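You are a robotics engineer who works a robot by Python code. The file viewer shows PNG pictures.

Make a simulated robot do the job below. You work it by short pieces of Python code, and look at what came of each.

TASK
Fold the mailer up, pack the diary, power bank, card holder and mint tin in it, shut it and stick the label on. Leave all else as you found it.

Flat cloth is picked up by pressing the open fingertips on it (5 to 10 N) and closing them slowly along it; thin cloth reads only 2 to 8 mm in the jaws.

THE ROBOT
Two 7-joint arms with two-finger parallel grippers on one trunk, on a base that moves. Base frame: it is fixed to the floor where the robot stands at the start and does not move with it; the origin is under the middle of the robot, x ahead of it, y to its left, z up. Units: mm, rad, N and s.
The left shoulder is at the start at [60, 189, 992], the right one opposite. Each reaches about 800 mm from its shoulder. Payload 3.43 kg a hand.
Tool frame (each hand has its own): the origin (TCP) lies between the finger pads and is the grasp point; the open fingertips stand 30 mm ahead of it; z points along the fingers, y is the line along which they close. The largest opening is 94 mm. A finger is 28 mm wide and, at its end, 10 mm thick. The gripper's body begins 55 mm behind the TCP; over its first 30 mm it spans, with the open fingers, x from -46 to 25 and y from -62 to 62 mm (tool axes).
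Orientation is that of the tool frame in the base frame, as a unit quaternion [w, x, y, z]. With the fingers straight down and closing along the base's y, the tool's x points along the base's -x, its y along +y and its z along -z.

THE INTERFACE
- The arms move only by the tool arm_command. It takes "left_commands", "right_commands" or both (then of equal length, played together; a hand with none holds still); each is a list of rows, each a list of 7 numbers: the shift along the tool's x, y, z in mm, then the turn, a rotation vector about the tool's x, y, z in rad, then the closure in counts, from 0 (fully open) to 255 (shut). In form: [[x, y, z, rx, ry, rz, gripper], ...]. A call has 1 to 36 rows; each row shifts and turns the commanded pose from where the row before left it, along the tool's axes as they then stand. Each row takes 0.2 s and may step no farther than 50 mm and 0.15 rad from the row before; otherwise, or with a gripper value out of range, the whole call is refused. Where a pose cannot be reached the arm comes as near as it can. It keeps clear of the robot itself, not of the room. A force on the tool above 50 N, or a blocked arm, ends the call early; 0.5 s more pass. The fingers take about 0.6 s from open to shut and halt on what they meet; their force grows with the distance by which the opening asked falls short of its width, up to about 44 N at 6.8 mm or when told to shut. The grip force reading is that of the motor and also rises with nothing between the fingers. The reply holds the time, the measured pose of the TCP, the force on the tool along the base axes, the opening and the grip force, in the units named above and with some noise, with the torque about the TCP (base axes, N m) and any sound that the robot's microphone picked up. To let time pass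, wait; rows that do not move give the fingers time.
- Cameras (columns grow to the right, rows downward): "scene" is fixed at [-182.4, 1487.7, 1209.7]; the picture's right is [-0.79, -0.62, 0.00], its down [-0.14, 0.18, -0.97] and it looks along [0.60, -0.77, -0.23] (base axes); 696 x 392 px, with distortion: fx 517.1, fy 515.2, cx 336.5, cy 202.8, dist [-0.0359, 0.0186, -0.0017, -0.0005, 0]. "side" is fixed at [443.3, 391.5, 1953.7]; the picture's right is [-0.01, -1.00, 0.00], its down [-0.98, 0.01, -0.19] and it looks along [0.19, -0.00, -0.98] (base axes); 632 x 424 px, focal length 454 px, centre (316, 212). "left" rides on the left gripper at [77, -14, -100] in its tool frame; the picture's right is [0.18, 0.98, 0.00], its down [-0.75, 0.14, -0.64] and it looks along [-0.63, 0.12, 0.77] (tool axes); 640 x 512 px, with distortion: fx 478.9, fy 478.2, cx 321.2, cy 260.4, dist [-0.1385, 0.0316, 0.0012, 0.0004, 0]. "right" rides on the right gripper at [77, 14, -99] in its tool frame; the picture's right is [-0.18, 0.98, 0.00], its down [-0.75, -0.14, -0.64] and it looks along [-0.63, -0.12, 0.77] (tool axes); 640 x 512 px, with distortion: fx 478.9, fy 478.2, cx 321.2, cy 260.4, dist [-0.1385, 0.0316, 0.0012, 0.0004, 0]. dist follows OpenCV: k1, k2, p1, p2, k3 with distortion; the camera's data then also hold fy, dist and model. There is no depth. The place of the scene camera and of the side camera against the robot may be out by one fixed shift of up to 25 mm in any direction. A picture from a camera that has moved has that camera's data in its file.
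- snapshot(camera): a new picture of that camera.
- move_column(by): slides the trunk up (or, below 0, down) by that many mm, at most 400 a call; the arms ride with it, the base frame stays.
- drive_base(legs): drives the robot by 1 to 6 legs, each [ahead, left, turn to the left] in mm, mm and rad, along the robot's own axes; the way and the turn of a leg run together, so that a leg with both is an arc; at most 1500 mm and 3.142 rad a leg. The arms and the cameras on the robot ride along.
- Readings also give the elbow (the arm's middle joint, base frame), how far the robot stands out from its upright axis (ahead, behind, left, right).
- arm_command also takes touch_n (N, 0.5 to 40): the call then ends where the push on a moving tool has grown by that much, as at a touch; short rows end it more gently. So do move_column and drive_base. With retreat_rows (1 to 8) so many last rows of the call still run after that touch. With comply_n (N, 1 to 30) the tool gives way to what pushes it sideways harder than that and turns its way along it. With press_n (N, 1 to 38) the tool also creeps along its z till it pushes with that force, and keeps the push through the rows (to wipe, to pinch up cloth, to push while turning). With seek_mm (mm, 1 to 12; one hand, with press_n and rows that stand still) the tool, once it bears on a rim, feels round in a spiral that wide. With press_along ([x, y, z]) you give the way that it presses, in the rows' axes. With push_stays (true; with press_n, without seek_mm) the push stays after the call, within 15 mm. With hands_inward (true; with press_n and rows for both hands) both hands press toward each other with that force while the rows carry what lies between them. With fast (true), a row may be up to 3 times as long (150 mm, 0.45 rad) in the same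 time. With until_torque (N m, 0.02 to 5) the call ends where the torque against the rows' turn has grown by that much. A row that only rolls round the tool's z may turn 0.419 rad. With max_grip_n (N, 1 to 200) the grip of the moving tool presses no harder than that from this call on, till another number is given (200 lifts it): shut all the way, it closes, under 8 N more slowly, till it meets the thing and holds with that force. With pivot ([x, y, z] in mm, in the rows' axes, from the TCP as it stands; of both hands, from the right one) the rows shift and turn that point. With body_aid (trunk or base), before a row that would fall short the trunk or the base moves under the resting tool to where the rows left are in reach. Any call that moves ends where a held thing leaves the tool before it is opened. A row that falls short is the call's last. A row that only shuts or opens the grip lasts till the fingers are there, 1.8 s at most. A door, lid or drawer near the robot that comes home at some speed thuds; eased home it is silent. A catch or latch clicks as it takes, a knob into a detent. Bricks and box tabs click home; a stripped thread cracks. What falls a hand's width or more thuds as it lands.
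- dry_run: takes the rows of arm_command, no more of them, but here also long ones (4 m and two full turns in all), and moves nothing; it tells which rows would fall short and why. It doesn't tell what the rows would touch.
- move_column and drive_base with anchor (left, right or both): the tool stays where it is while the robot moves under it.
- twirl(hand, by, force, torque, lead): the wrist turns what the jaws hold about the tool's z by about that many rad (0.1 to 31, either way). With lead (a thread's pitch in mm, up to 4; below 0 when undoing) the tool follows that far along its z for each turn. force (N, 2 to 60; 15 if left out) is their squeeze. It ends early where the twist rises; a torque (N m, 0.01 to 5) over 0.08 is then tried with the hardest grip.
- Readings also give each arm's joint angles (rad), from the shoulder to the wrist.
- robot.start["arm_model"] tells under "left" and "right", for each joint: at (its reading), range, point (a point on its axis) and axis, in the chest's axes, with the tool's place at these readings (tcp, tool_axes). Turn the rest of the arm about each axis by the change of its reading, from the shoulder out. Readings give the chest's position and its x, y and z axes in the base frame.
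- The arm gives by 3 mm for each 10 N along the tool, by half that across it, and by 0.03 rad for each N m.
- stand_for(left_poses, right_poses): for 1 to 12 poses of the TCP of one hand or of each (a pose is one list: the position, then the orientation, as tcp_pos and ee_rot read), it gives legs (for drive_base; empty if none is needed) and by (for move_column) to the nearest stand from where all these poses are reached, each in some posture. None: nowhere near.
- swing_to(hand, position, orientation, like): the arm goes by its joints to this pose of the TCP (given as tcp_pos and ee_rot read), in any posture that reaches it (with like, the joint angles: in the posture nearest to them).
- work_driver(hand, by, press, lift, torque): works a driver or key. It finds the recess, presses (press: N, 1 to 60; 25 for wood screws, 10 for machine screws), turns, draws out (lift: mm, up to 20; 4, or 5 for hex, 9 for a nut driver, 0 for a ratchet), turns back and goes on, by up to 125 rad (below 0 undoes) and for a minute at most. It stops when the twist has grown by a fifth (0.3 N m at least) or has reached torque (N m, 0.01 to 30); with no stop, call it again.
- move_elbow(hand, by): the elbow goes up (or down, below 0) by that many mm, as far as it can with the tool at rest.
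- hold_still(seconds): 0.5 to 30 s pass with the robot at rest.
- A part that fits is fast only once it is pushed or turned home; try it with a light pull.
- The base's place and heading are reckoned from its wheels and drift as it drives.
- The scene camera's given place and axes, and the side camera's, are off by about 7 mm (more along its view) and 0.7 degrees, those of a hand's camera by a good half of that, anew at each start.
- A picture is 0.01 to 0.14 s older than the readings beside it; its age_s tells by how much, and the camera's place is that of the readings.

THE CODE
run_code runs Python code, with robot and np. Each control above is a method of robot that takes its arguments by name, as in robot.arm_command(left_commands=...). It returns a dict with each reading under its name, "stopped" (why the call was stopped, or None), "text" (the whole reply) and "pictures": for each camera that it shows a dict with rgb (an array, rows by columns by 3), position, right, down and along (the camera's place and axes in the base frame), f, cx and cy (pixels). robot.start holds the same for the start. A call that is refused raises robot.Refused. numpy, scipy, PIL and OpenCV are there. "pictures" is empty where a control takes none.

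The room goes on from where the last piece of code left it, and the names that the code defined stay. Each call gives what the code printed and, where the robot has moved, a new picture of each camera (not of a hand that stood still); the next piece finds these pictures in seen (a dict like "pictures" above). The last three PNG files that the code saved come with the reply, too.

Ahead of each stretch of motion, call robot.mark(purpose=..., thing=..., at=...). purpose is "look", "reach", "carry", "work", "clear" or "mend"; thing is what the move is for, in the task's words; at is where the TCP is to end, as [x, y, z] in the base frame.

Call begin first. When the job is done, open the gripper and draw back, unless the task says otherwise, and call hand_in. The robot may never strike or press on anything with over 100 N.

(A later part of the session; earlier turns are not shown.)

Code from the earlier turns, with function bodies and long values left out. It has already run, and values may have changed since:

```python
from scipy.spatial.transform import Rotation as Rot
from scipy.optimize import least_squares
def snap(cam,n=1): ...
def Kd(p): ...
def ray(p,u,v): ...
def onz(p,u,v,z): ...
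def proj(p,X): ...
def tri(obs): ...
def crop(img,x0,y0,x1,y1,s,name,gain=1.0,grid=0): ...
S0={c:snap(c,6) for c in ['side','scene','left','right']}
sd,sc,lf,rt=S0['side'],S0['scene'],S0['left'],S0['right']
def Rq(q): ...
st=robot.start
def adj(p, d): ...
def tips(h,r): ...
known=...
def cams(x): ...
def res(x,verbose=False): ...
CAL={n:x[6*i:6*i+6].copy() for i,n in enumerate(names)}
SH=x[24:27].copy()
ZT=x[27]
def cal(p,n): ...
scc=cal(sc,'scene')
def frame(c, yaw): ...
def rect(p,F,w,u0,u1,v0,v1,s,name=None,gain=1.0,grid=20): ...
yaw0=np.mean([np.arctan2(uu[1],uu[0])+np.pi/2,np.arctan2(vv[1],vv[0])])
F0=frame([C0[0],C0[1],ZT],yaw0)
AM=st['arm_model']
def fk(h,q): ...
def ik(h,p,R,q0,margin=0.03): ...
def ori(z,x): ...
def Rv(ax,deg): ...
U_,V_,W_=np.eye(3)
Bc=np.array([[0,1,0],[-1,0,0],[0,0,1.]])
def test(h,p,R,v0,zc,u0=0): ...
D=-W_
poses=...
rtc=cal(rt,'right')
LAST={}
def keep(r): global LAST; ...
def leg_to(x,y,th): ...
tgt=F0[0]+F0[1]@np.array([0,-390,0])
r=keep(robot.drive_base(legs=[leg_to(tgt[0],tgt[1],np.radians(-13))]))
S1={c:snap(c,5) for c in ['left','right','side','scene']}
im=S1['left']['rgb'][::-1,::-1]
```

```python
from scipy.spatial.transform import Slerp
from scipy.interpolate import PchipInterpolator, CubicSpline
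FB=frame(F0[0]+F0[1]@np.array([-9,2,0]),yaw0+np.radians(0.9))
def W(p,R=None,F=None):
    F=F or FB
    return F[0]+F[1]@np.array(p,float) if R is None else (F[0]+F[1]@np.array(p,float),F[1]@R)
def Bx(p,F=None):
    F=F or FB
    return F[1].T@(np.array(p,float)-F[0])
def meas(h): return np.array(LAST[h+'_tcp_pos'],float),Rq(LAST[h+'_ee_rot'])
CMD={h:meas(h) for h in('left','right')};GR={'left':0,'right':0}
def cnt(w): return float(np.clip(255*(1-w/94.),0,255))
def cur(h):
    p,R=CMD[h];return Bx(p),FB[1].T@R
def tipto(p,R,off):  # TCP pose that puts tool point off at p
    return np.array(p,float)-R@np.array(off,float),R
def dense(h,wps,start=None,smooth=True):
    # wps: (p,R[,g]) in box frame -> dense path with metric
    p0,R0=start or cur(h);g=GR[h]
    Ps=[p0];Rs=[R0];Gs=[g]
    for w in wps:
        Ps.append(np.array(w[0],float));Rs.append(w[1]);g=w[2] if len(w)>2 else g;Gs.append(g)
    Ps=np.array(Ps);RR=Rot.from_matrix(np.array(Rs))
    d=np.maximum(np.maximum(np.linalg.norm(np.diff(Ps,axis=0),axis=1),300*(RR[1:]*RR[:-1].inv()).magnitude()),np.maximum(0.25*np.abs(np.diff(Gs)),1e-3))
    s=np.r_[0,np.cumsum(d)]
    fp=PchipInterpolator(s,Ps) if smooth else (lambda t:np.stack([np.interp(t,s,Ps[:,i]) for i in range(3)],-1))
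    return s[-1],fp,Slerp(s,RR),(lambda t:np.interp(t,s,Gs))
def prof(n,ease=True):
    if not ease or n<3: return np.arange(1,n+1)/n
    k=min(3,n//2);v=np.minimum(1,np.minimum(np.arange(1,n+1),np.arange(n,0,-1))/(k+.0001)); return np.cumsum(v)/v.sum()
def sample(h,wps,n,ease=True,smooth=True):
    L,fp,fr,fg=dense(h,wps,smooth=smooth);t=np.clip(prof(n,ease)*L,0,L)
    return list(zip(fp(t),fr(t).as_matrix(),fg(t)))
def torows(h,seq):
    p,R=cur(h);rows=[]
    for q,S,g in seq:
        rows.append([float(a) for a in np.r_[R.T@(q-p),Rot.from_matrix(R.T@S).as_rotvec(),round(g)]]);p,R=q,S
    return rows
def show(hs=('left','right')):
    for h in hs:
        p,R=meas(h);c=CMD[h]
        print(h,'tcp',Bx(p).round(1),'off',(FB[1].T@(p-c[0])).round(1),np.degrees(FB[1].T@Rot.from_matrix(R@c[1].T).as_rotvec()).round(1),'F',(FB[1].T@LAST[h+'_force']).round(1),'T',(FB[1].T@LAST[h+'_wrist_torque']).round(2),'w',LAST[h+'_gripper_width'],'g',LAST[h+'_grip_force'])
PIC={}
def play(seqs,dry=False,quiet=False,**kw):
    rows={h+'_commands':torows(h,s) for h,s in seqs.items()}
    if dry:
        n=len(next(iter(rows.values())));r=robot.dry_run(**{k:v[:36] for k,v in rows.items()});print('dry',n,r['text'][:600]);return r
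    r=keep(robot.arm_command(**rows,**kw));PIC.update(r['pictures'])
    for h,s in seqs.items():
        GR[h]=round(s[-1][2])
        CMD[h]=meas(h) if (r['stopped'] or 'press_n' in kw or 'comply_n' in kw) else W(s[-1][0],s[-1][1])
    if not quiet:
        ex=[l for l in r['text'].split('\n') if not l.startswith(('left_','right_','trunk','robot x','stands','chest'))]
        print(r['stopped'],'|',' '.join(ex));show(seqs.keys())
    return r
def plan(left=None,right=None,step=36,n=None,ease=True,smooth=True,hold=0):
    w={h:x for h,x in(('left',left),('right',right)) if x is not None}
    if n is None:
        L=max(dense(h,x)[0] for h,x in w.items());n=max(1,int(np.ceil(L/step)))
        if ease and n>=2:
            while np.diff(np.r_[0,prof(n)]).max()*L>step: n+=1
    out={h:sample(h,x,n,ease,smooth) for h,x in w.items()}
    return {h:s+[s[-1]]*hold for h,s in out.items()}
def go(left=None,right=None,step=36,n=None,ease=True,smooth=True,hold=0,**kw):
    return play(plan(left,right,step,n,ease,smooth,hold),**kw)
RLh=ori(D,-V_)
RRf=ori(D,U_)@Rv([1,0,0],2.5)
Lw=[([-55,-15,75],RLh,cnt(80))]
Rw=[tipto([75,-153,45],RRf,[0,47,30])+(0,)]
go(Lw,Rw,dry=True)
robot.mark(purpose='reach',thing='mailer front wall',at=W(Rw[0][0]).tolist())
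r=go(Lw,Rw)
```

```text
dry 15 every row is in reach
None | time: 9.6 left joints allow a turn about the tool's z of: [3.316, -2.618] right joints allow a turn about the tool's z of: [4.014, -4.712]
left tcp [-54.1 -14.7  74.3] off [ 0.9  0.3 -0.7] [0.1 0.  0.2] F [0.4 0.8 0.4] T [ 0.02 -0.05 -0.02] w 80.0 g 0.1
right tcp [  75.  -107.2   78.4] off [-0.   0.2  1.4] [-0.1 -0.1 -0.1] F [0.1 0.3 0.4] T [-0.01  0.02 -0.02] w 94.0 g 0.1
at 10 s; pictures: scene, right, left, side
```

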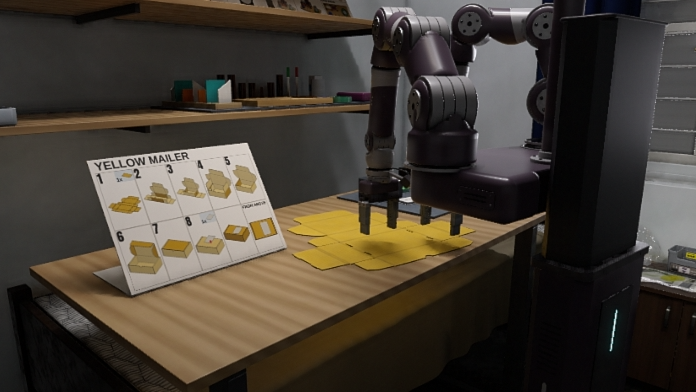

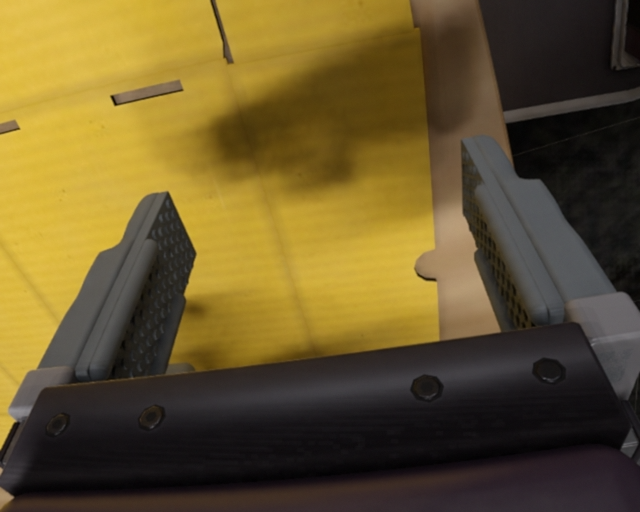

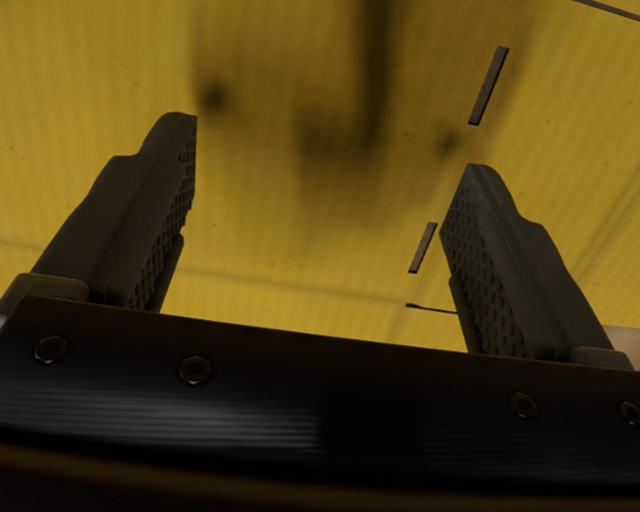

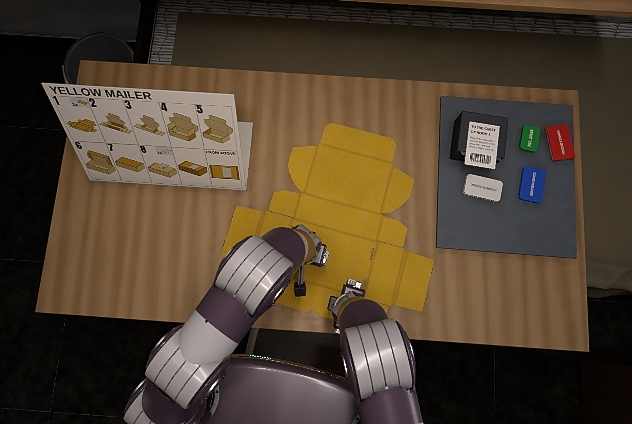

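```python
S2={c:snap(c,5) for c in ['left','right']};R2=dict(LAST)
robot.mark(purpose='work',thing='mailer base (hold down)',at=W([-55,-15,32]).tolist())
r=go([([-55,-15,39],RLh)],step=20,touch_n=None) if False else go([([-55,-15,40],RLh)],step=20)
r=go([cur('left')],n=4,press_n=16,push_stays=True)
print(LAST['left_tcp_pos'])
```

```text
None | time: 10.5 left joints allow a turn about the tool's z of: [3.316, -2.618]
left tcp [-55.7 -14.5  40.5] off [-0.7  0.5  0.5] [0.1 0.  0.2] F [0.7 0.3 0.4] T [0.   0.02 0.  ] w 80.0 g 0.0
None | time: 11.6 left joints allow a turn about the tool's z of: [3.316, -2.618]
left tcp [-54.9 -15.2  32.2] off [0. 0. 0.] [0. 0. 0.] F [-1.8 -3.4 17.4] T [-0.11  0.02  0.03] w 80.0 g 0.0
[551.7, 448.4, 812.9]
at 12 s; pictures: scene, left, side
```

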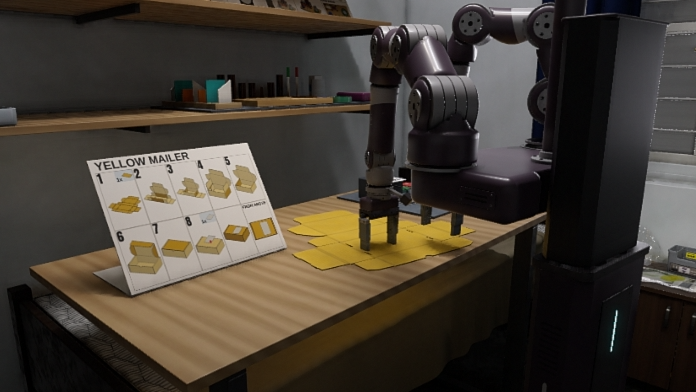

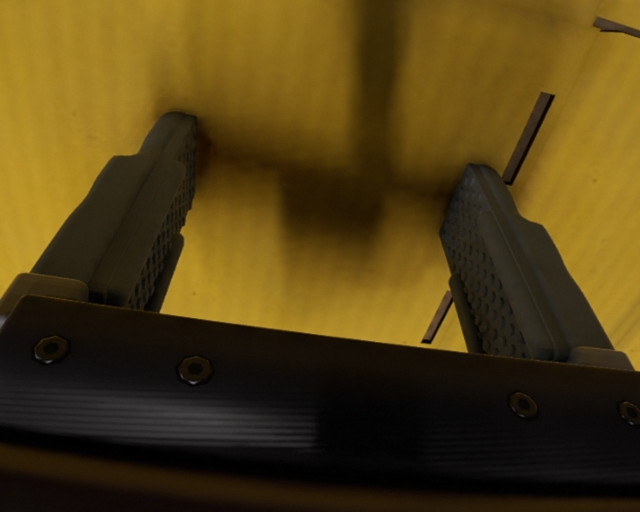

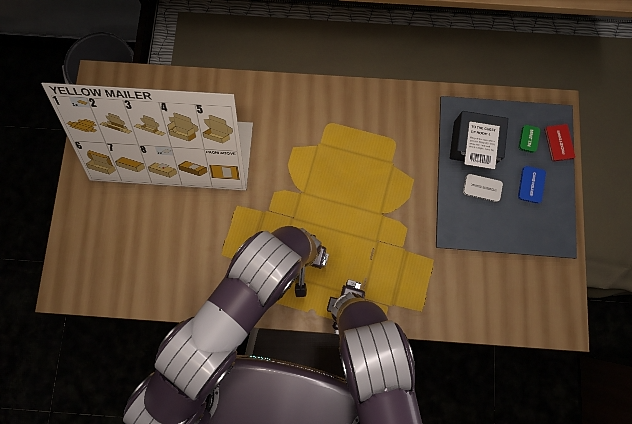

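```python
from scipy.ndimage import map_coordinates
S3={'left':snap('left',5)}
dims0=dict(s0=107,s1=111.5,sv0=24,sv1=54,ein=266,iv0=71,iv1=68,ear=183,ef=147,efl=168,et=358,ets=100,fl0=283,fl1=262,eb0=145,eb1=142,ov=75)
def edges(d):
    E=[]
    for s in(1,-1):
        def add(a,b,nrm,n): E.extend([((a[0]*(1-t)+b[0]*t)*s,a[1]*(1-t)+b[1]*t,nrm[0]*s,nrm[1]) for t in np.linspace(0,1,n)])
        for q in(1,-1):
            add((d['s0'],q*28),(d['s0'],q*50),(1,0),4);add((d['s1'],q*28),(d['s1'],q*50),(-1,0),4)
            m=(d['s0']+d['s1'])/2
            add((m-.6,q*d['sv0']),(m+.6,q*d['sv0']),(0,q),3);add((m-.6,q*d['sv1']),(m+.6,q*d['sv1']),(0,-q),3)
            add((198,q*d['iv0']),(260,q*d['iv1']),(0,q),6)
            add((d['ear'],q*85),(d['ear'],q*124),(1,0),6)
        add((d['ein'],-18),(d['ein'],18),(1,0),6)
        add((18,-d['ef']),(108,-d['ef']),(0,-1),8)
        add((d['efl'],216),(d['efl'],256),(1,0),6)
        add((5,d['et']),(72,d['et']),(0,1),6);add((d['ets'],297),(d['ets'],332),(1,0),5)
        add((112,d['fl0']-2.3),(162,d['fl1']+2),(.3,.95),6)
        add((120,d['eb0']),(152,d['eb1']),(0,1),4)
    return np.array(E)
def yel(p):
    a=p['rgb'].astype(float);return a[...,1]-a[...,2],(a[...,2]+4)/(a[...,1]+4)
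def find_edges(p,F,E,w,rng):
    Y,Q=yel(p);out=[]
    for i,(u,v,nu,nv) in enumerate(E):
        t=np.arange(-rng-2.5,rng+2.5,0.1)
        X=F[0]+np.stack([u+nu*t,v+nv*t,np.full_like(t,w)],1)@F[1].T
        if ((X-p['position'])@p['along']).min()<30: continue
        c=(X-p['position']);rr=np.hypot(c@p['right'],c@p['down'])/(c@p['along'])
        if rr.max()>1.05: continue
        uv=proj(p,X);H,Wd=Y.shape
        if uv.min()<2 or uv[:,0].max()>Wd-3 or uv[:,1].max()>H-3: continue
        y=map_coordinates(Y,uv.T[::-1],order=1);q=map_coordinates(Q,uv.T[::-1],order=1)
        if q[:15].max()>0.42 or y[:15].min()<35: continue
        yi=y[:15].mean();lo=y[15:].min()
        if lo>0.62*yi: continue
        k=np.argmax(y<(0.62*yi));lo=y[k:k+18].min();k=np.argmax(y<(yi+lo)/2)
        if abs(t[k])>rng: continue
        out.append((i,uv[k]))
    return out
views=[('left',S0['left'],0),('left',S1['left'],1),('right',S1['right'],1),('left',S2['left'],1),('right',S2['right'],1),('left',S3['left'],1)]
dk=list(dims0)
def unpack(x):
    return {'left':x[0:6],'right':x[6:12]},[frame([x[12],x[13],x[18]],x[14]),frame([x[15],x[16],x[18]],x[17])],dict(zip(dk,x[19:19+len(dk)]))
x=np.r_[CAL['left'],CAL['right'],F0[0][:2],yaw0,FB[0][:2],yaw0+np.radians(.9),782.9,[dims0[k] for k in dk],np.zeros(6*len(views))]
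def vcam(x,j):
    c,p,f=views[j];return adj(adj(p,x[0:6] if c=='left' else x[6:12]),x[19+len(dk)+6*j:][:6])
def res2(x):
    C,Fs,d=unpack(x);E=edges(d);r=[]
    for c in C: r+=list(C[c]/np.array([4,4,5,.007,.007,.007]))
    r+=[(x[18]-783.0)/0.5]+[(d[k]-dims0[k])/2 for k in dk]
    r+=list((x[19+len(dk):].reshape(-1,6)/np.array([.6,.6,.6,.002,.002,.002])).ravel())
    for c,X,u,v in known:
        if c in C: r+=list((proj(adj(S0[c],C[c]),X)[0]-[u,v])/2.0)
    for j,(c,p,f) in enumerate(views):
        if not obs[j]: continue
        q=vcam(x,j);idx=[o[0] for o in obs[j]];uv=np.array([o[1] for o in obs[j]]);e=E[idx];F=Fs[f]
        A=proj(q,F[0]+np.c_[e[:,:2],0*e[:,0]]@F[1].T);B=proj(q,F[0]+np.c_[e[:,0]-e[:,3],e[:,1]+e[:,2],0*e[:,0]]@F[1].T)
        t=B-A;t/=np.linalg.norm(t,axis=1)[:,None]
        r+=list(((uv-A)[:,0]*t[:,1]-(uv-A)[:,1]*t[:,0])/0.8)
    return np.array(r)
for rng in(5,3,2,1.5):
    C,Fs,d=unpack(x);obs=[find_edges(vcam(x,j),Fs[f],edges(d),0,rng) for j,(c,p,f) in enumerate(views)]
    s=least_squares(res2,x,x_scale='jac',loss='cauchy',max_nfev=25);x=s.x
    print(rng,[len(o) for o in obs],np.median(np.abs(s.fun)).round(2),x[12:19].round(3))
C,Fs,d=unpack(x);print({k:v.round(3) for k,v in C.items()},{k:round(v,1) for k,v in d.items()});print(x[19+len(dk):].reshape(-1,6).round(3))
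XF=x.copy()
FT=(Fs[1][0]-[0,0,2.3],Fs[1][1]);print(Bx(FT[0]),np.degrees(x[17]))
rect(vcam(x,4),FT,2.3,-40,160,-190,40,5,'a.png',1.2,10)
rect(vcam(x,5),FT,2.3,-160,20,-100,100,5,'b.png',1.5,10)
rect(vcam(x,2),FT,2.3,-200,300,-100,380,2.6,'c.png',1.2)
```

```text
5 [34, 41, 106, 28, 22, 16] 0.14 [ 5.46969e+02  3.82733e+02 -2.78000e-01  5.49860e+02  3.91943e+02
 -2.72000e-01  7.82804e+02]
3 [36, 46, 113, 29, 25, 16] 0.13 [ 5.47123e+02  3.82686e+02 -2.79000e-01  5.49916e+02  3.91841e+02
 -2.72000e-01  7.82783e+02]
2 [33, 46, 106, 28, 25, 16] 0.11 [ 5.47160e+02  3.82568e+02 -2.79000e-01  5.49832e+02  3.91858e+02
 -2.72000e-01  7.82778e+02]
1.5 [33, 46, 85, 28, 24, 17] 0.11 [ 5.47227e+02  3.82698e+02 -2.79000e-01  5.49817e+02  3.91903e+02
 -2.72000e-01  7.82773e+02]
{'left': array([-1.889,  1.146,  1.648, -0.   , -0.003, -0.004]), 'right': array([ 1.012e+00, -3.091e+00, -7.184e+00,  4.000e-03, -1.000e-03,
        4.000e-03])} {'s0': np.float64(106.8), 's1': np.float64(111.4), 'sv0': np.float64(23.7), 'sv1': np.float64(54.2), 'ein': np.float64(265.9), 'iv0': np.float64(70.9), 'iv1': np.float64(68.4), 'ear': np.float64(181.9), 'ef': np.float64(146.0), 'efl': np.float64(168.0), 'et': np.float64(357.5), 'ets': np.float64(99.8), 'fl0': np.float64(283.9), 'fl1': np.float64(261.9), 'eb0': np.float64(144.2), 'eb1': np.float64(142.0), 'ov': np.float64(75.0)}
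[[ 0.002 -0.21   0.269  0.001 -0.    -0.   ]
 [ 0.138 -0.037 -0.184  0.     0.     0.   ]
 [ 0.177  0.121 -0.071  0.     0.     0.001]
 [-0.663  0.072 -0.179 -0.    -0.001  0.   ]
 [-0.141  0.181 -0.059 -0.    -0.    -0.   ]
 [-0.002 -0.041 -0.033 -0.     0.    -0.   ]]
[ 0.07779817 -1.88147866 -0.21068062] -15.597398624106518
at 12 s; pictures: a.png, b.png, c.png
```

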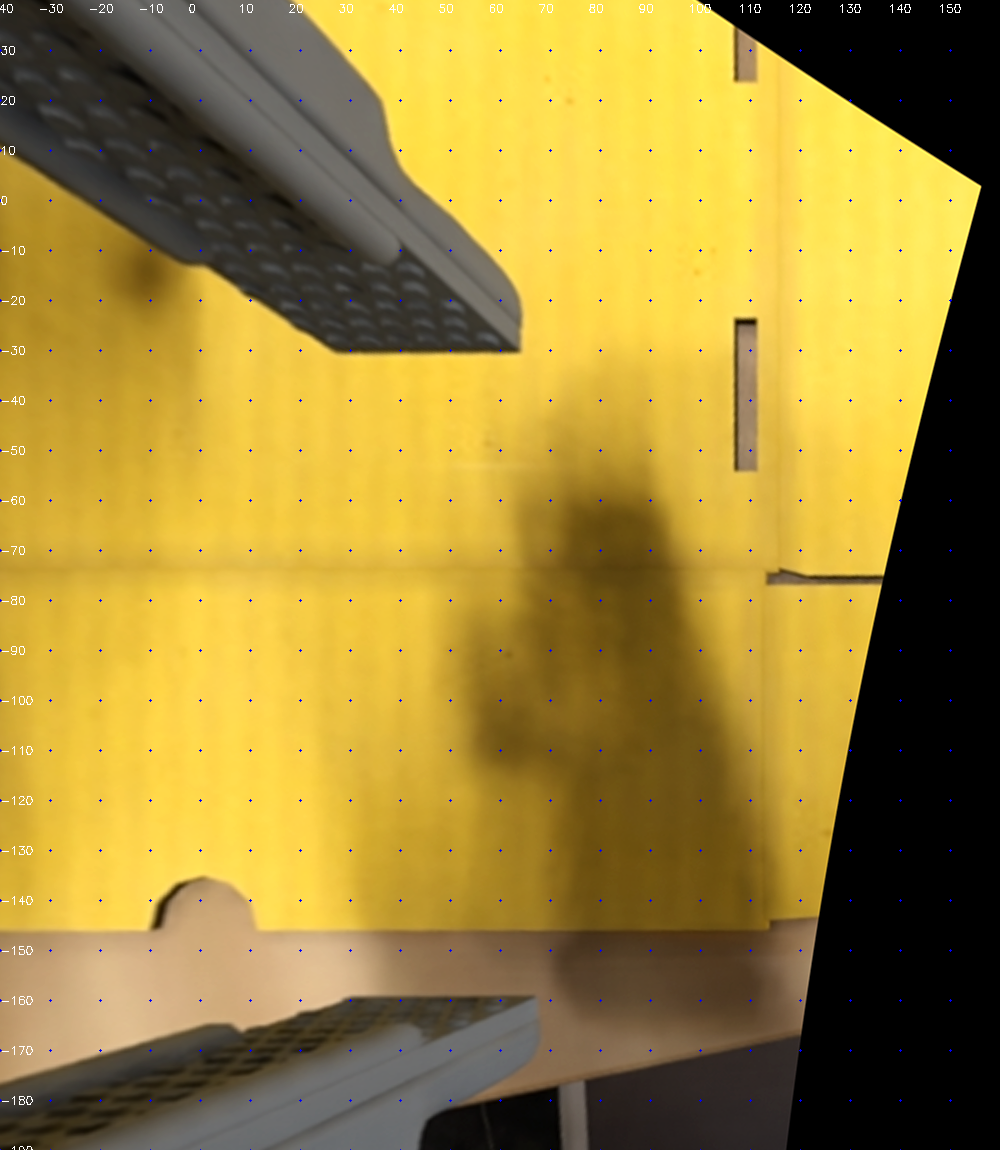

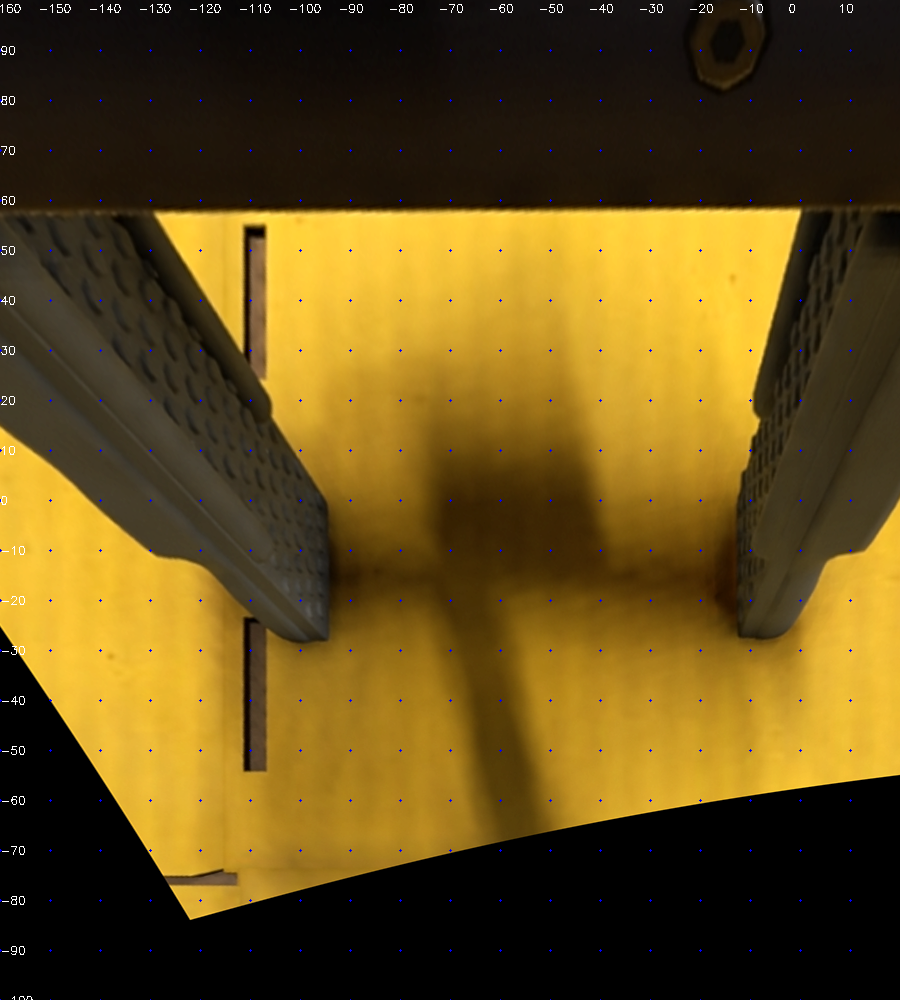

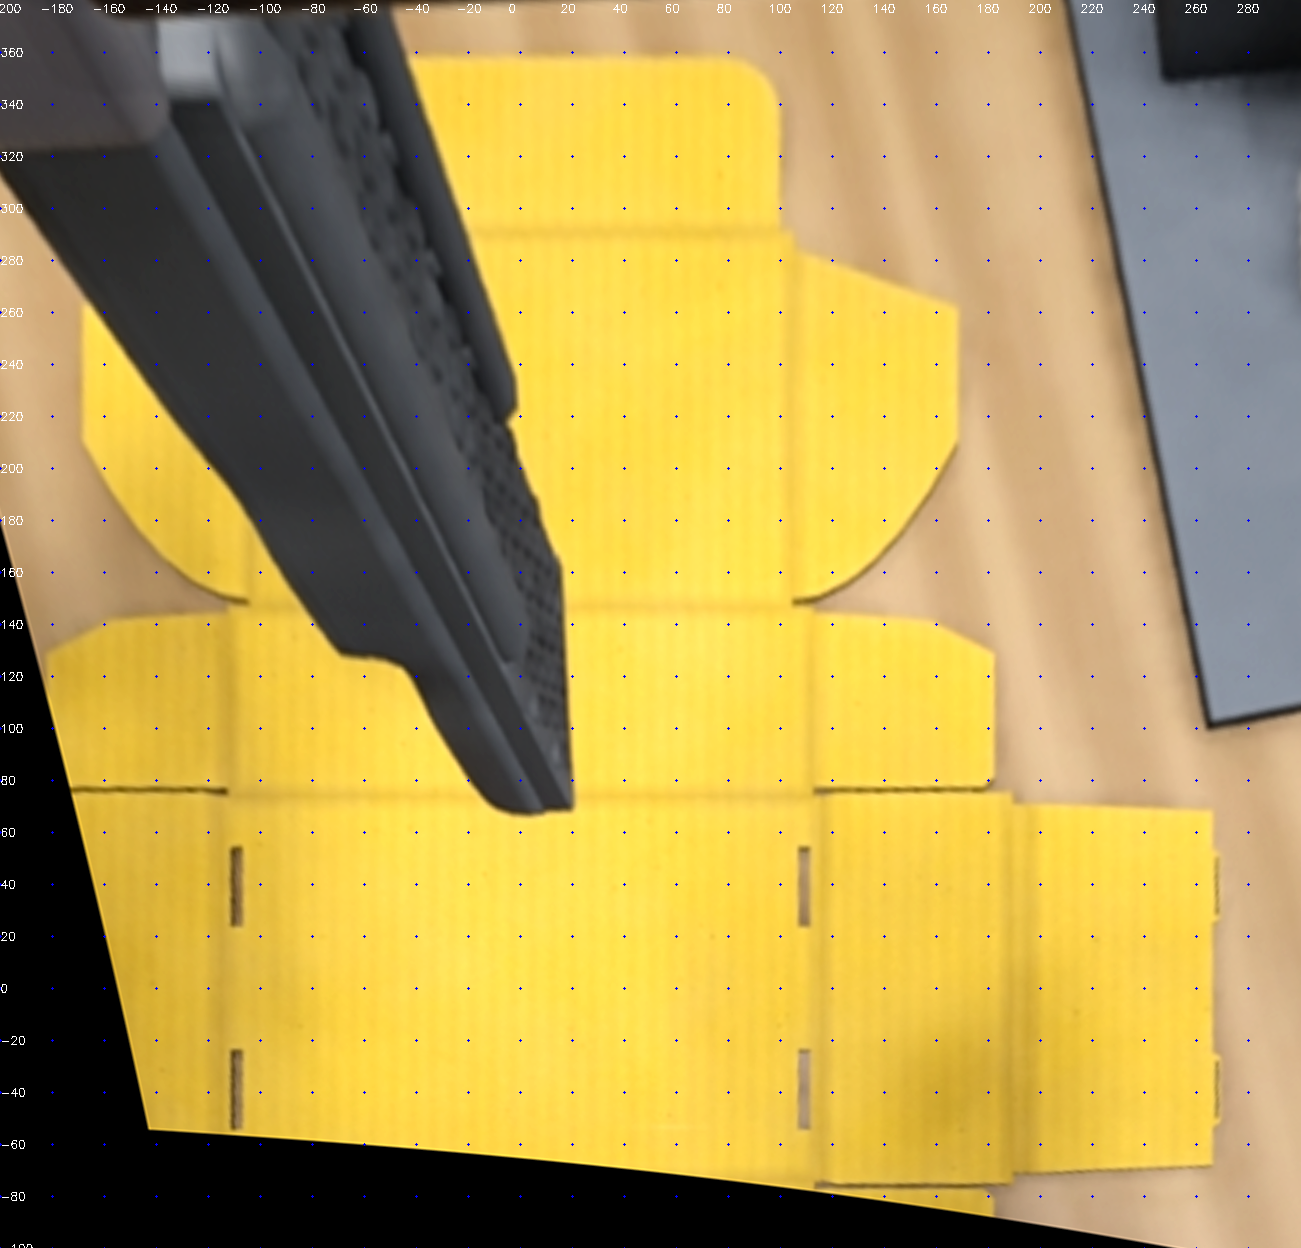

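```python
CAL['left'],CAL['right']=C['left'].copy(),C['right'].copy()
FB=FT
# map from the start's frame to the present reported frame, for the fixed cameras
MR=FT[1]@F0[1].T;Mt=FT[0]-MR@F0[0]
def cal(p,n):
    q=adj(p,CAL[n])
    if n in('side','scene'):
        q['position']=MR@(q['position']+SH)+Mt
        for k in('right','down','along'): q[k]=MR@q[k]
    return q
OT=np.array([0,47.5,30.])
def tip(h,off): 
    p,R=meas(h);return Bx(p+R@np.array(off,float))
robot.mark(purpose='reach',thing='mailer front wall',at=W(tipto([75,-146,0],RRf,OT)[0]).tolist())
r=go(right=[tipto([75,-151,5],RRf,OT)],step=20)
r=go(right=[tipto([75,-150.5,-3],RRf,OT)],n=6,ease=False,touch_n=2.0)
print(tip('right',OT))
```

```text
None | time: 12.6 right joints allow a turn about the tool's z of: [4.014, -4.712]
right tcp [  74.6 -105.9   37.7] off [-0.4 -1.   0.7] [-0.1 -0.1 -0.1] F [ 0.2 -0.  -0.5] T [-0.02  0.    0.04] w 94.0 g 0.0
stopped in row 6 (right hand): the force on the tool changed by as much as was asked; the commanded pose now lies on the row's line, as far along as the tool got | time: 14.5 right joints allow a turn about the tool's z of: [4.014, -4.712] stopped in row 6 (right hand): the force on the tool changed by as much as was asked; the commanded pose now lies on the row's line, as far along as the tool got
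right tcp [  74.5 -106.2   30.7] off [0. 0. 0.] [0. 0. 0.] F [-0.8  1.   1. ] T [-0.08  0.01 -0.03] w 93.9 g 0.1
[  74.39643181 -152.50941518   -1.07454857]
at 14 s; pictures: scene, right, side
```

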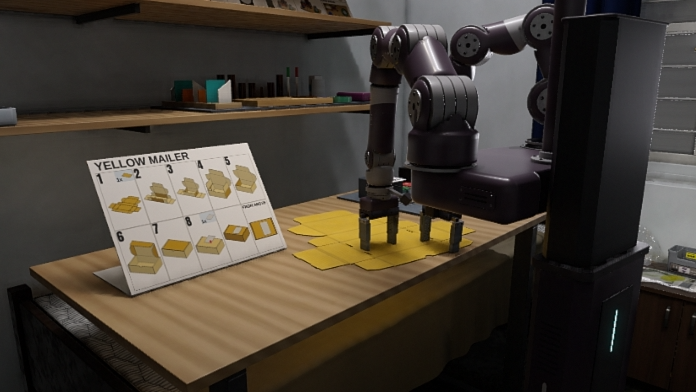

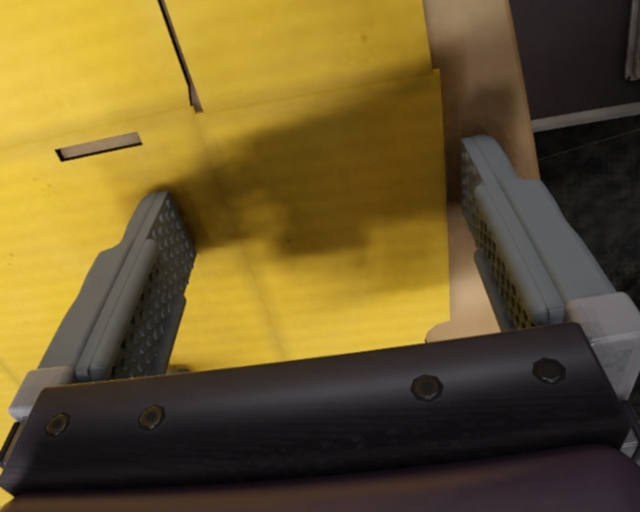

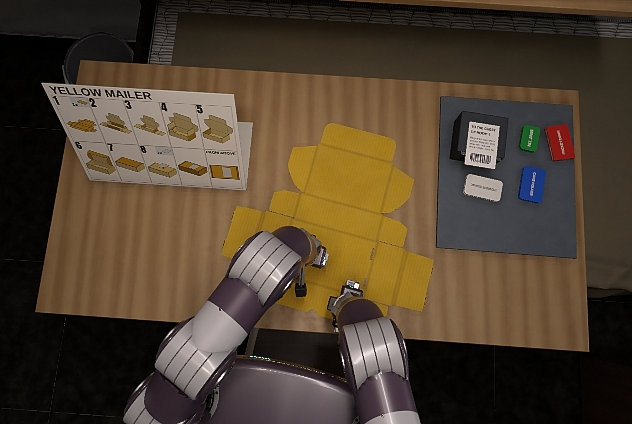

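```python
def avg(n=8):
    rs=[robot.snapshot(camera='side') for i in range(n)]
    keep(rs[-1])
    for h in('left','right'):
        for k in('_tcp_pos','_force','_wrist_torque'): LAST[h+k]=np.mean([r[h+k] for r in rs],0)
        q=np.array([r[h+'_ee_rot'] for r in rs]);q*=np.sign(q@q[0])[:,None];LAST[h+'_ee_rot']=q.mean(0)
    return rs
rs=avg();print(np.std([r['right_tcp_pos'] for r in rs],0),np.std([r['right_force'] for r in rs],0),LAST['time']);show();print(tip('right',OT))
CMD['right']=(meas('right')[0],FB[1]@RRf)
p0=cur('right')[0]
r=go(right=[(p0+[0,11,0],RRf)],n=8,ease=False,touch_n=6.0)
avg();show();print(tip('right',OT))
```

```text
Traceback (most recent call last):
  File "code14", line 9, in <module>
    rs=avg();print(np.std([r['right_tcp_pos'] for r in rs],0),np.std([r['right_force'] for r in rs],0),LAST['time']);show();print(tip('right',OT))
  File "code14", line 6, in avg
    for k in('_tcp_pos','_force','_wrist_torque'): LAST[h+k]=np.mean([r[h+k] for r in rs],0)
                                                                      ~^^^^^
KeyError: 'left_tcp_pos'
at 14 s; pictures: none, as the robot has not moved
```

```python
print(LAST)
print([snap('right')['position'] for i in range(4)])
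r=keep(robot.hold_still(seconds=0.5));print(r['text']);show();print(tip('right',OT))
```

```text
{'stopped': None, 'text': 'taken', 'taken': ''}
[array([390.2, 278.8, 912.7]), array([390.2, 278.8, 912.7]), array([390.2, 278.8, 912.7]), array([390.2, 278.8, 912.7])]
time: 15.0
left_tcp_pos: [551.7, 448.4, 812.9]
left_ee_rot: [0.001, 0.134, 0.991, 0.0]
left_force: [-2.0, 3.3, 16.5]
left_mean force: [-1.89, 2.22, 16.29]
left_still pressing with: 16
left_wrist_torque: [0.03, 0.07, 0.01]
left_gripper_width: 80.0
left_grip_force: 0.1
left_joint angles: [-0.44, 0.862, 0.408, 1.719, -0.002, 0.15, 0.398]
left_elbow: [493.5, 494.8, 1278.6]
right_tcp_pos: [427.4, 348.6, 811.2]
right_ee_rot: [0.012, -0.604, 0.797, -0.015]
right_force: [0.6, 0.7, 1.6]
right_mean force: [1.14, -0.14, 1.57]
right_wrist_torque: [0.01, 0.05, 0.0]
right_gripper_width: 93.9
right_grip_force: 0.0
right_joint angles: [-0.435, 0.188, 1.379, 1.511, -0.602, 0.033, -0.483]
right_elbow: [366.7, 341.2, 1284.0]
trunk travel left (down, up): [-736.0, 254.0]
robot x, y, heading: [169.9, 496.6, -0.224]
stands out: [433.0, 243.0, 276.0, 276.0]
chest position: [169.4, 497.1, 1162.5]
chest axes: [[0.975, -0.2223, 0.0], [0.2223, 0.975, 0.0], [0.0, 0.0, 1.0]]
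left tcp [-54.9 -13.4  32.4] off [0. 0. 0.] [0.1 0.  0. ] F [-2.6 -2.8 16.5] T [-0.08  0.01  0.01] w 80.0 g 0.1
right tcp [  74.6 -106.3   30.7] off [ 0.1 -0.1  0. ] [0. 0. 0.] F [-0.8  0.4  1.6] T [-0.05 -0.    0.  ] w 93.9 g 0.0
[  74.5196369  -152.57884505   -1.07454857]
at 15 s; pictures: scene, side
```

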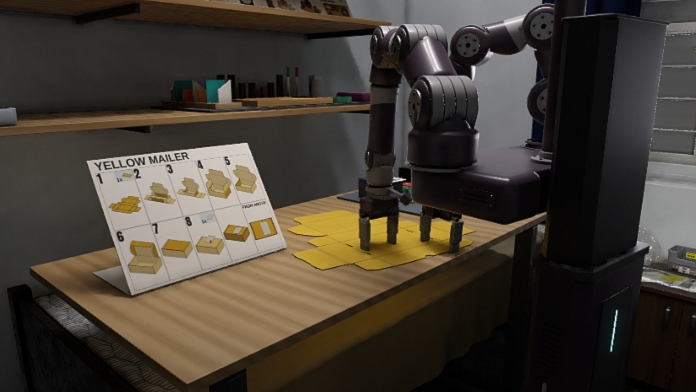

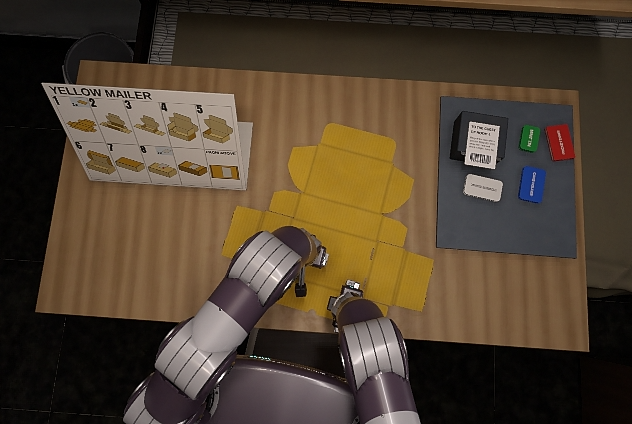

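```python
robot.mark(purpose='work',thing='mailer front wall (fold up)',at=W([75,-20,95]).tolist())
CMD['right']=(meas('right')[0],FB[1]@RRf)
p0=cur('right')[0]
r=go(right=[(p0+[0,11,0],RRf)],n=6,ease=False,touch_n=6.0)
show(['left']);print(tip('right',OT))
```

```text
stopped in row 3 (right hand): the force on the tool changed by as much as was asked; the commanded pose now lies on the row's line, as far along as the tool got | time: 16.0 right joints allow a turn about the tool's z of: [4.014, -4.712] stopped in row 3 (right hand): the force on the tool changed by as much as was asked; the commanded pose now lies on the row's line, as far along as the tool got
right tcp [  75.7 -105.7   31.4] off [0. 0. 0.] [0. 0. 0.] F [-0.9  0.9  2.5] T [-0.11  0.04 -0.03] w 93.9 g 0.1
left tcp [-54.9 -13.4  32.4] off [0. 0. 0.] [0.1 0.  0. ] F [-0.6 -3.9 16.4] T [-0.12  0.04  0.01] w 80.0 g 0.1
[  75.51995401 -151.96630234   -0.37558375]
at 16 s; pictures: scene, side
```

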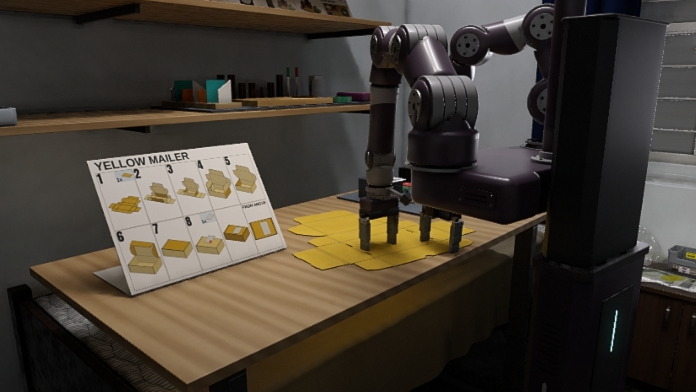

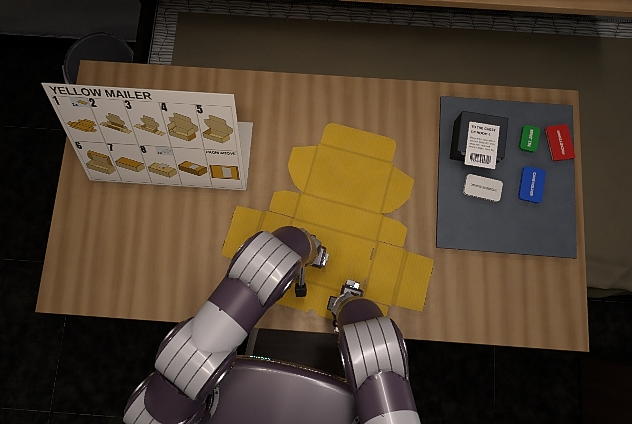

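```python
def show(hs=('left','right')):
    for h in hs:
        p,R=meas(h);c=CMD[h];f=LAST.get(h+'_mean force');
        print(h,'tcp',Bx(p).round(1),'off',(FB[1].T@(p-c[0])).round(1),np.degrees(FB[1].T@Rot.from_matrix(R@c[1].T).as_rotvec()).round(1),'F' if f is None else 'Fm',(FB[1].T@(LAST[h+'_force'] if f is None else f)).round(1),'T',(FB[1].T@LAST[h+'_wrist_torque']).round(2),'w',LAST[h+'_gripper_width'],'g',LAST[h+'_grip_force'])
def play(seqs,dry=False,quiet=False,**kw):
    rows={h+'_commands':torows(h,s) for h,s in seqs.items()}
    if dry:
        n=len(next(iter(rows.values())));r=robot.dry_run(**{k:v[:36] for k,v in rows.items()});print('dry',n,r['text'][:700]);return r
    start={h:cur(h) for h in seqs}
    r=keep(robot.arm_command(**rows,**kw));PIC.update(r['pictures'])
    for h,s in seqs.items():
        GR[h]=round(s[-1][2])
        if r['stopped']:
            import re
            m=re.search(r'row (\d+)',r['stopped']);k=int(m.group(1))-1 if m else len(s)-1
            GR[h]=round(s[min(k,len(s)-1)][2]);CMD[h]=meas(h)
        elif 'press_n' in kw or 'comply_n' in kw: CMD[h]=meas(h)
        else: CMD[h]=W(s[-1][0],s[-1][1])
    if not quiet:
        ex=[l for l in r['text'].split('\n') if not l.startswith(('left','right','trunk','robot x','stands','chest','stopped'))]
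        print(r['stopped'],'|',' '.join(ex));show(seqs.keys())
    return r
CMD['right']=(meas('right')[0],FB[1]@RRf)
p0=cur('right')[0]
seq=[(p0+[0,0.5,0.9],RRf,0)]+[(p0+[0,0.5+1.6*i,0.9],RRf,0) for i in range(1,7)]
r=play({'right':seq},touch_n=6.0)
show(['left']);print(tip('right',OT))
```

```text
None | time: 17.9
right tcp [ 75.8 -98.3  30.6] off [ 0.1 -2.7 -1.7] [-0.4 -0.3 -0. ] F [ 0.6 -4.6 -0.3] T [-0.12  0.04  0.02] w 94.0 g 0.3
left tcp [-54.1 -13.1  32.6] off [0.9 0.2 0.2] [0.2 0.  0.3] F [-1.7  0.8 14. ] T [-0.06  0.18  0.15] w 80.0 g 0.0
[  75.95005726 -144.62783934   -1.08133616]
at 18 s; pictures: scene, right, side
```

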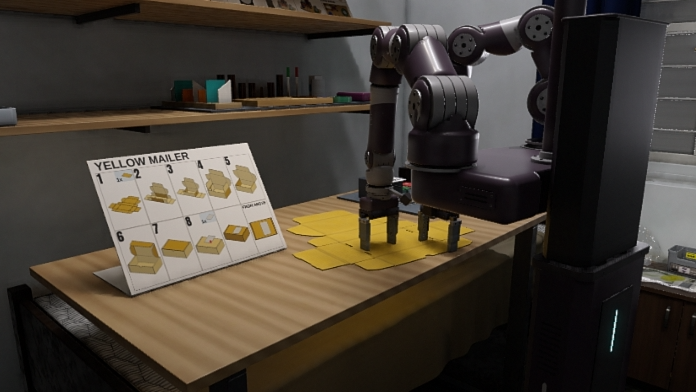

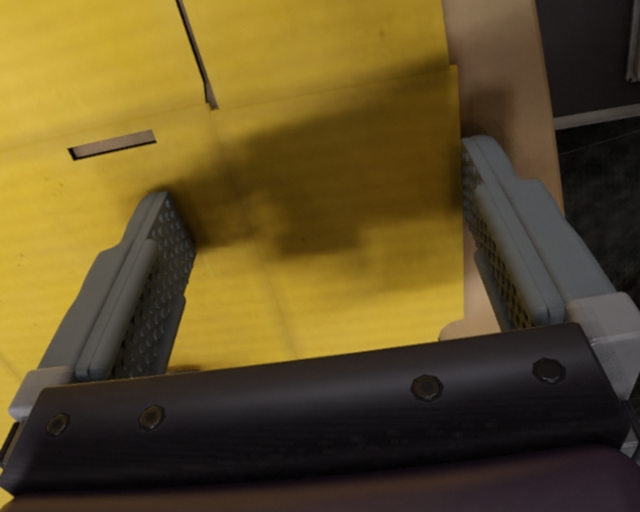

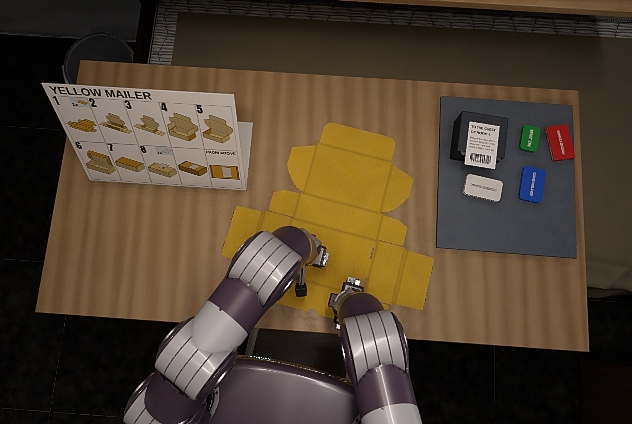

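```python
pc=cur('right')[0]+RRf@OT   # commanded tip
hF=np.array([pc[0],-72.2,0.4]);rF=69.6
def arcF(th,r=None):
    r=r or rF;t=np.radians(th);return hF+np.array([0,-r*np.cos(t),r*np.sin(t)])
print(pc,arcF(0))
seq=[tipto(arcF(t),RRf,OT)+(0,) for t in(2,5,10,17,25,33,40,45,45,45)]
r=play({'right':seq});show(['left']);print(tip('right',OT))
```

```text
[  75.6985608  -141.7002993     0.28351912] [  75.6985608 -141.8          0.4      ]
None | time: 20.2
right tcp [ 73.2 -75.4  83. ] off [-2.5 -0.2  1.4] [-0.  -0.1 -0.1] Fm [0.3 0.1 0.4] T [-0.02  0.    0.  ] w 94.0 g 0.1
left tcp [-54.  -12.9  32.6] off [0.9 0.5 0.2] [0.2 0.  0.3] Fm [-0.3 -0.5 15.8] T [-0.06  0.03  0.14] w 80.0 g 0.3
[  73.18488196 -121.57968162   51.00453368]
at 20 s; pictures: scene, right, side
```

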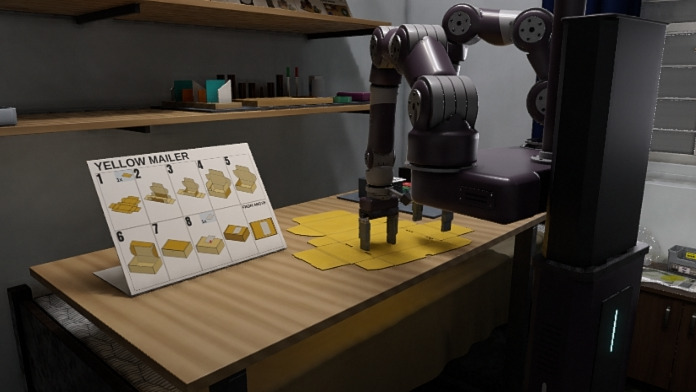

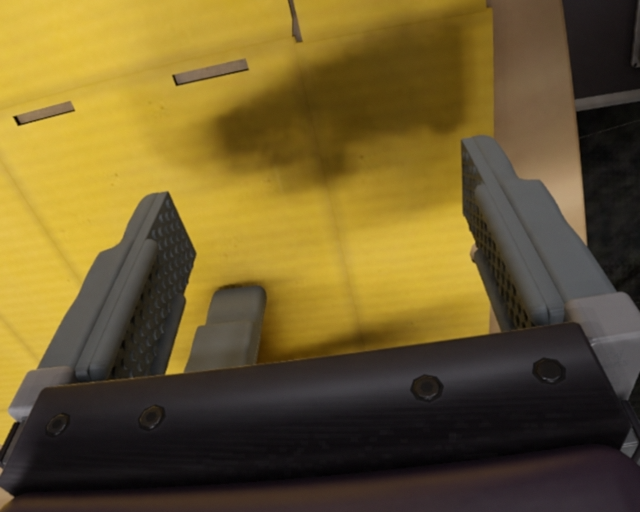

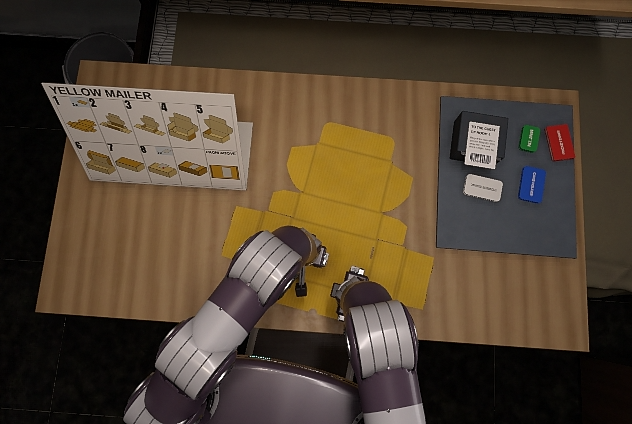

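```python
DM=d
def fitblank(pics,F,sel=None,rngs=(4,2.5,1.5),w=2.3):
    E=edges(DM)
    if sel is not None: E=E[sel(E)]
    y0=np.arctan2(F[1][1,1],F[1][0,1]);x=np.r_[F[0][:2],y0]
    mk=lambda x:frame([x[0],x[1],F[0][2]],x[2])
    for rng in rngs:
        ob=[find_edges(p,mk(x),E,w,rng) for p in pics]
        def f(x):
            G=mk(x);r=[(x[0]-F[0][0])/30,(x[1]-F[0][1])/30,(x[2]-y0)/.3]
            for p,o in zip(pics,ob):
                for i,uv in o:
                    r.append((Bx(pts_[id(p),i],G)[:2]-E[i,:2])@E[i,2:]/0.5)
            return np.array(r)
        pts_={(id(p),i):onz(p,uv[0],uv[1],F[0][2]+w) for p,o in zip(pics,ob) for i,uv in o}
        s=least_squares(f,x,loss='cauchy',x_scale=[1,1,.01]);x=s.x
    G=mk(x);print('edges',[len(o) for o in ob],'shift',Bx(G[0],F).round(1),'turn',np.degrees(x[2]-y0).round(2),'res',np.median(np.abs(s.fun)).round(2))
    return G
pr,pl,ps=cal(snap('right',3),'right'),cal(snap('left',3),'left'),cal(snap('side',3),'side')
G=fitblank([pr,pl],FB,lambda E:(np.abs(E[:,0])<115)&(np.abs(E[:,1])<60))
G2=fitblank([ps],FB)
rect(pr,G,2.3,-60,160,-190,60,4.5,'a.png',1.2,10)
sn=snap('scene',5)
crop(np.vstack([S0['scene']['rgb'][220:280],sn['rgb'][220:280]]),330,0,490,120,8,'b.png',1.3)
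```

```text
edges [28, 17] shift [-0.4  1.1  0. ] turn 0.74 res 0.64
edges [94] shift [-1.4  1.5  0. ] turn 1.08 res 0.21
at 20 s; pictures: a.png, b.png
```

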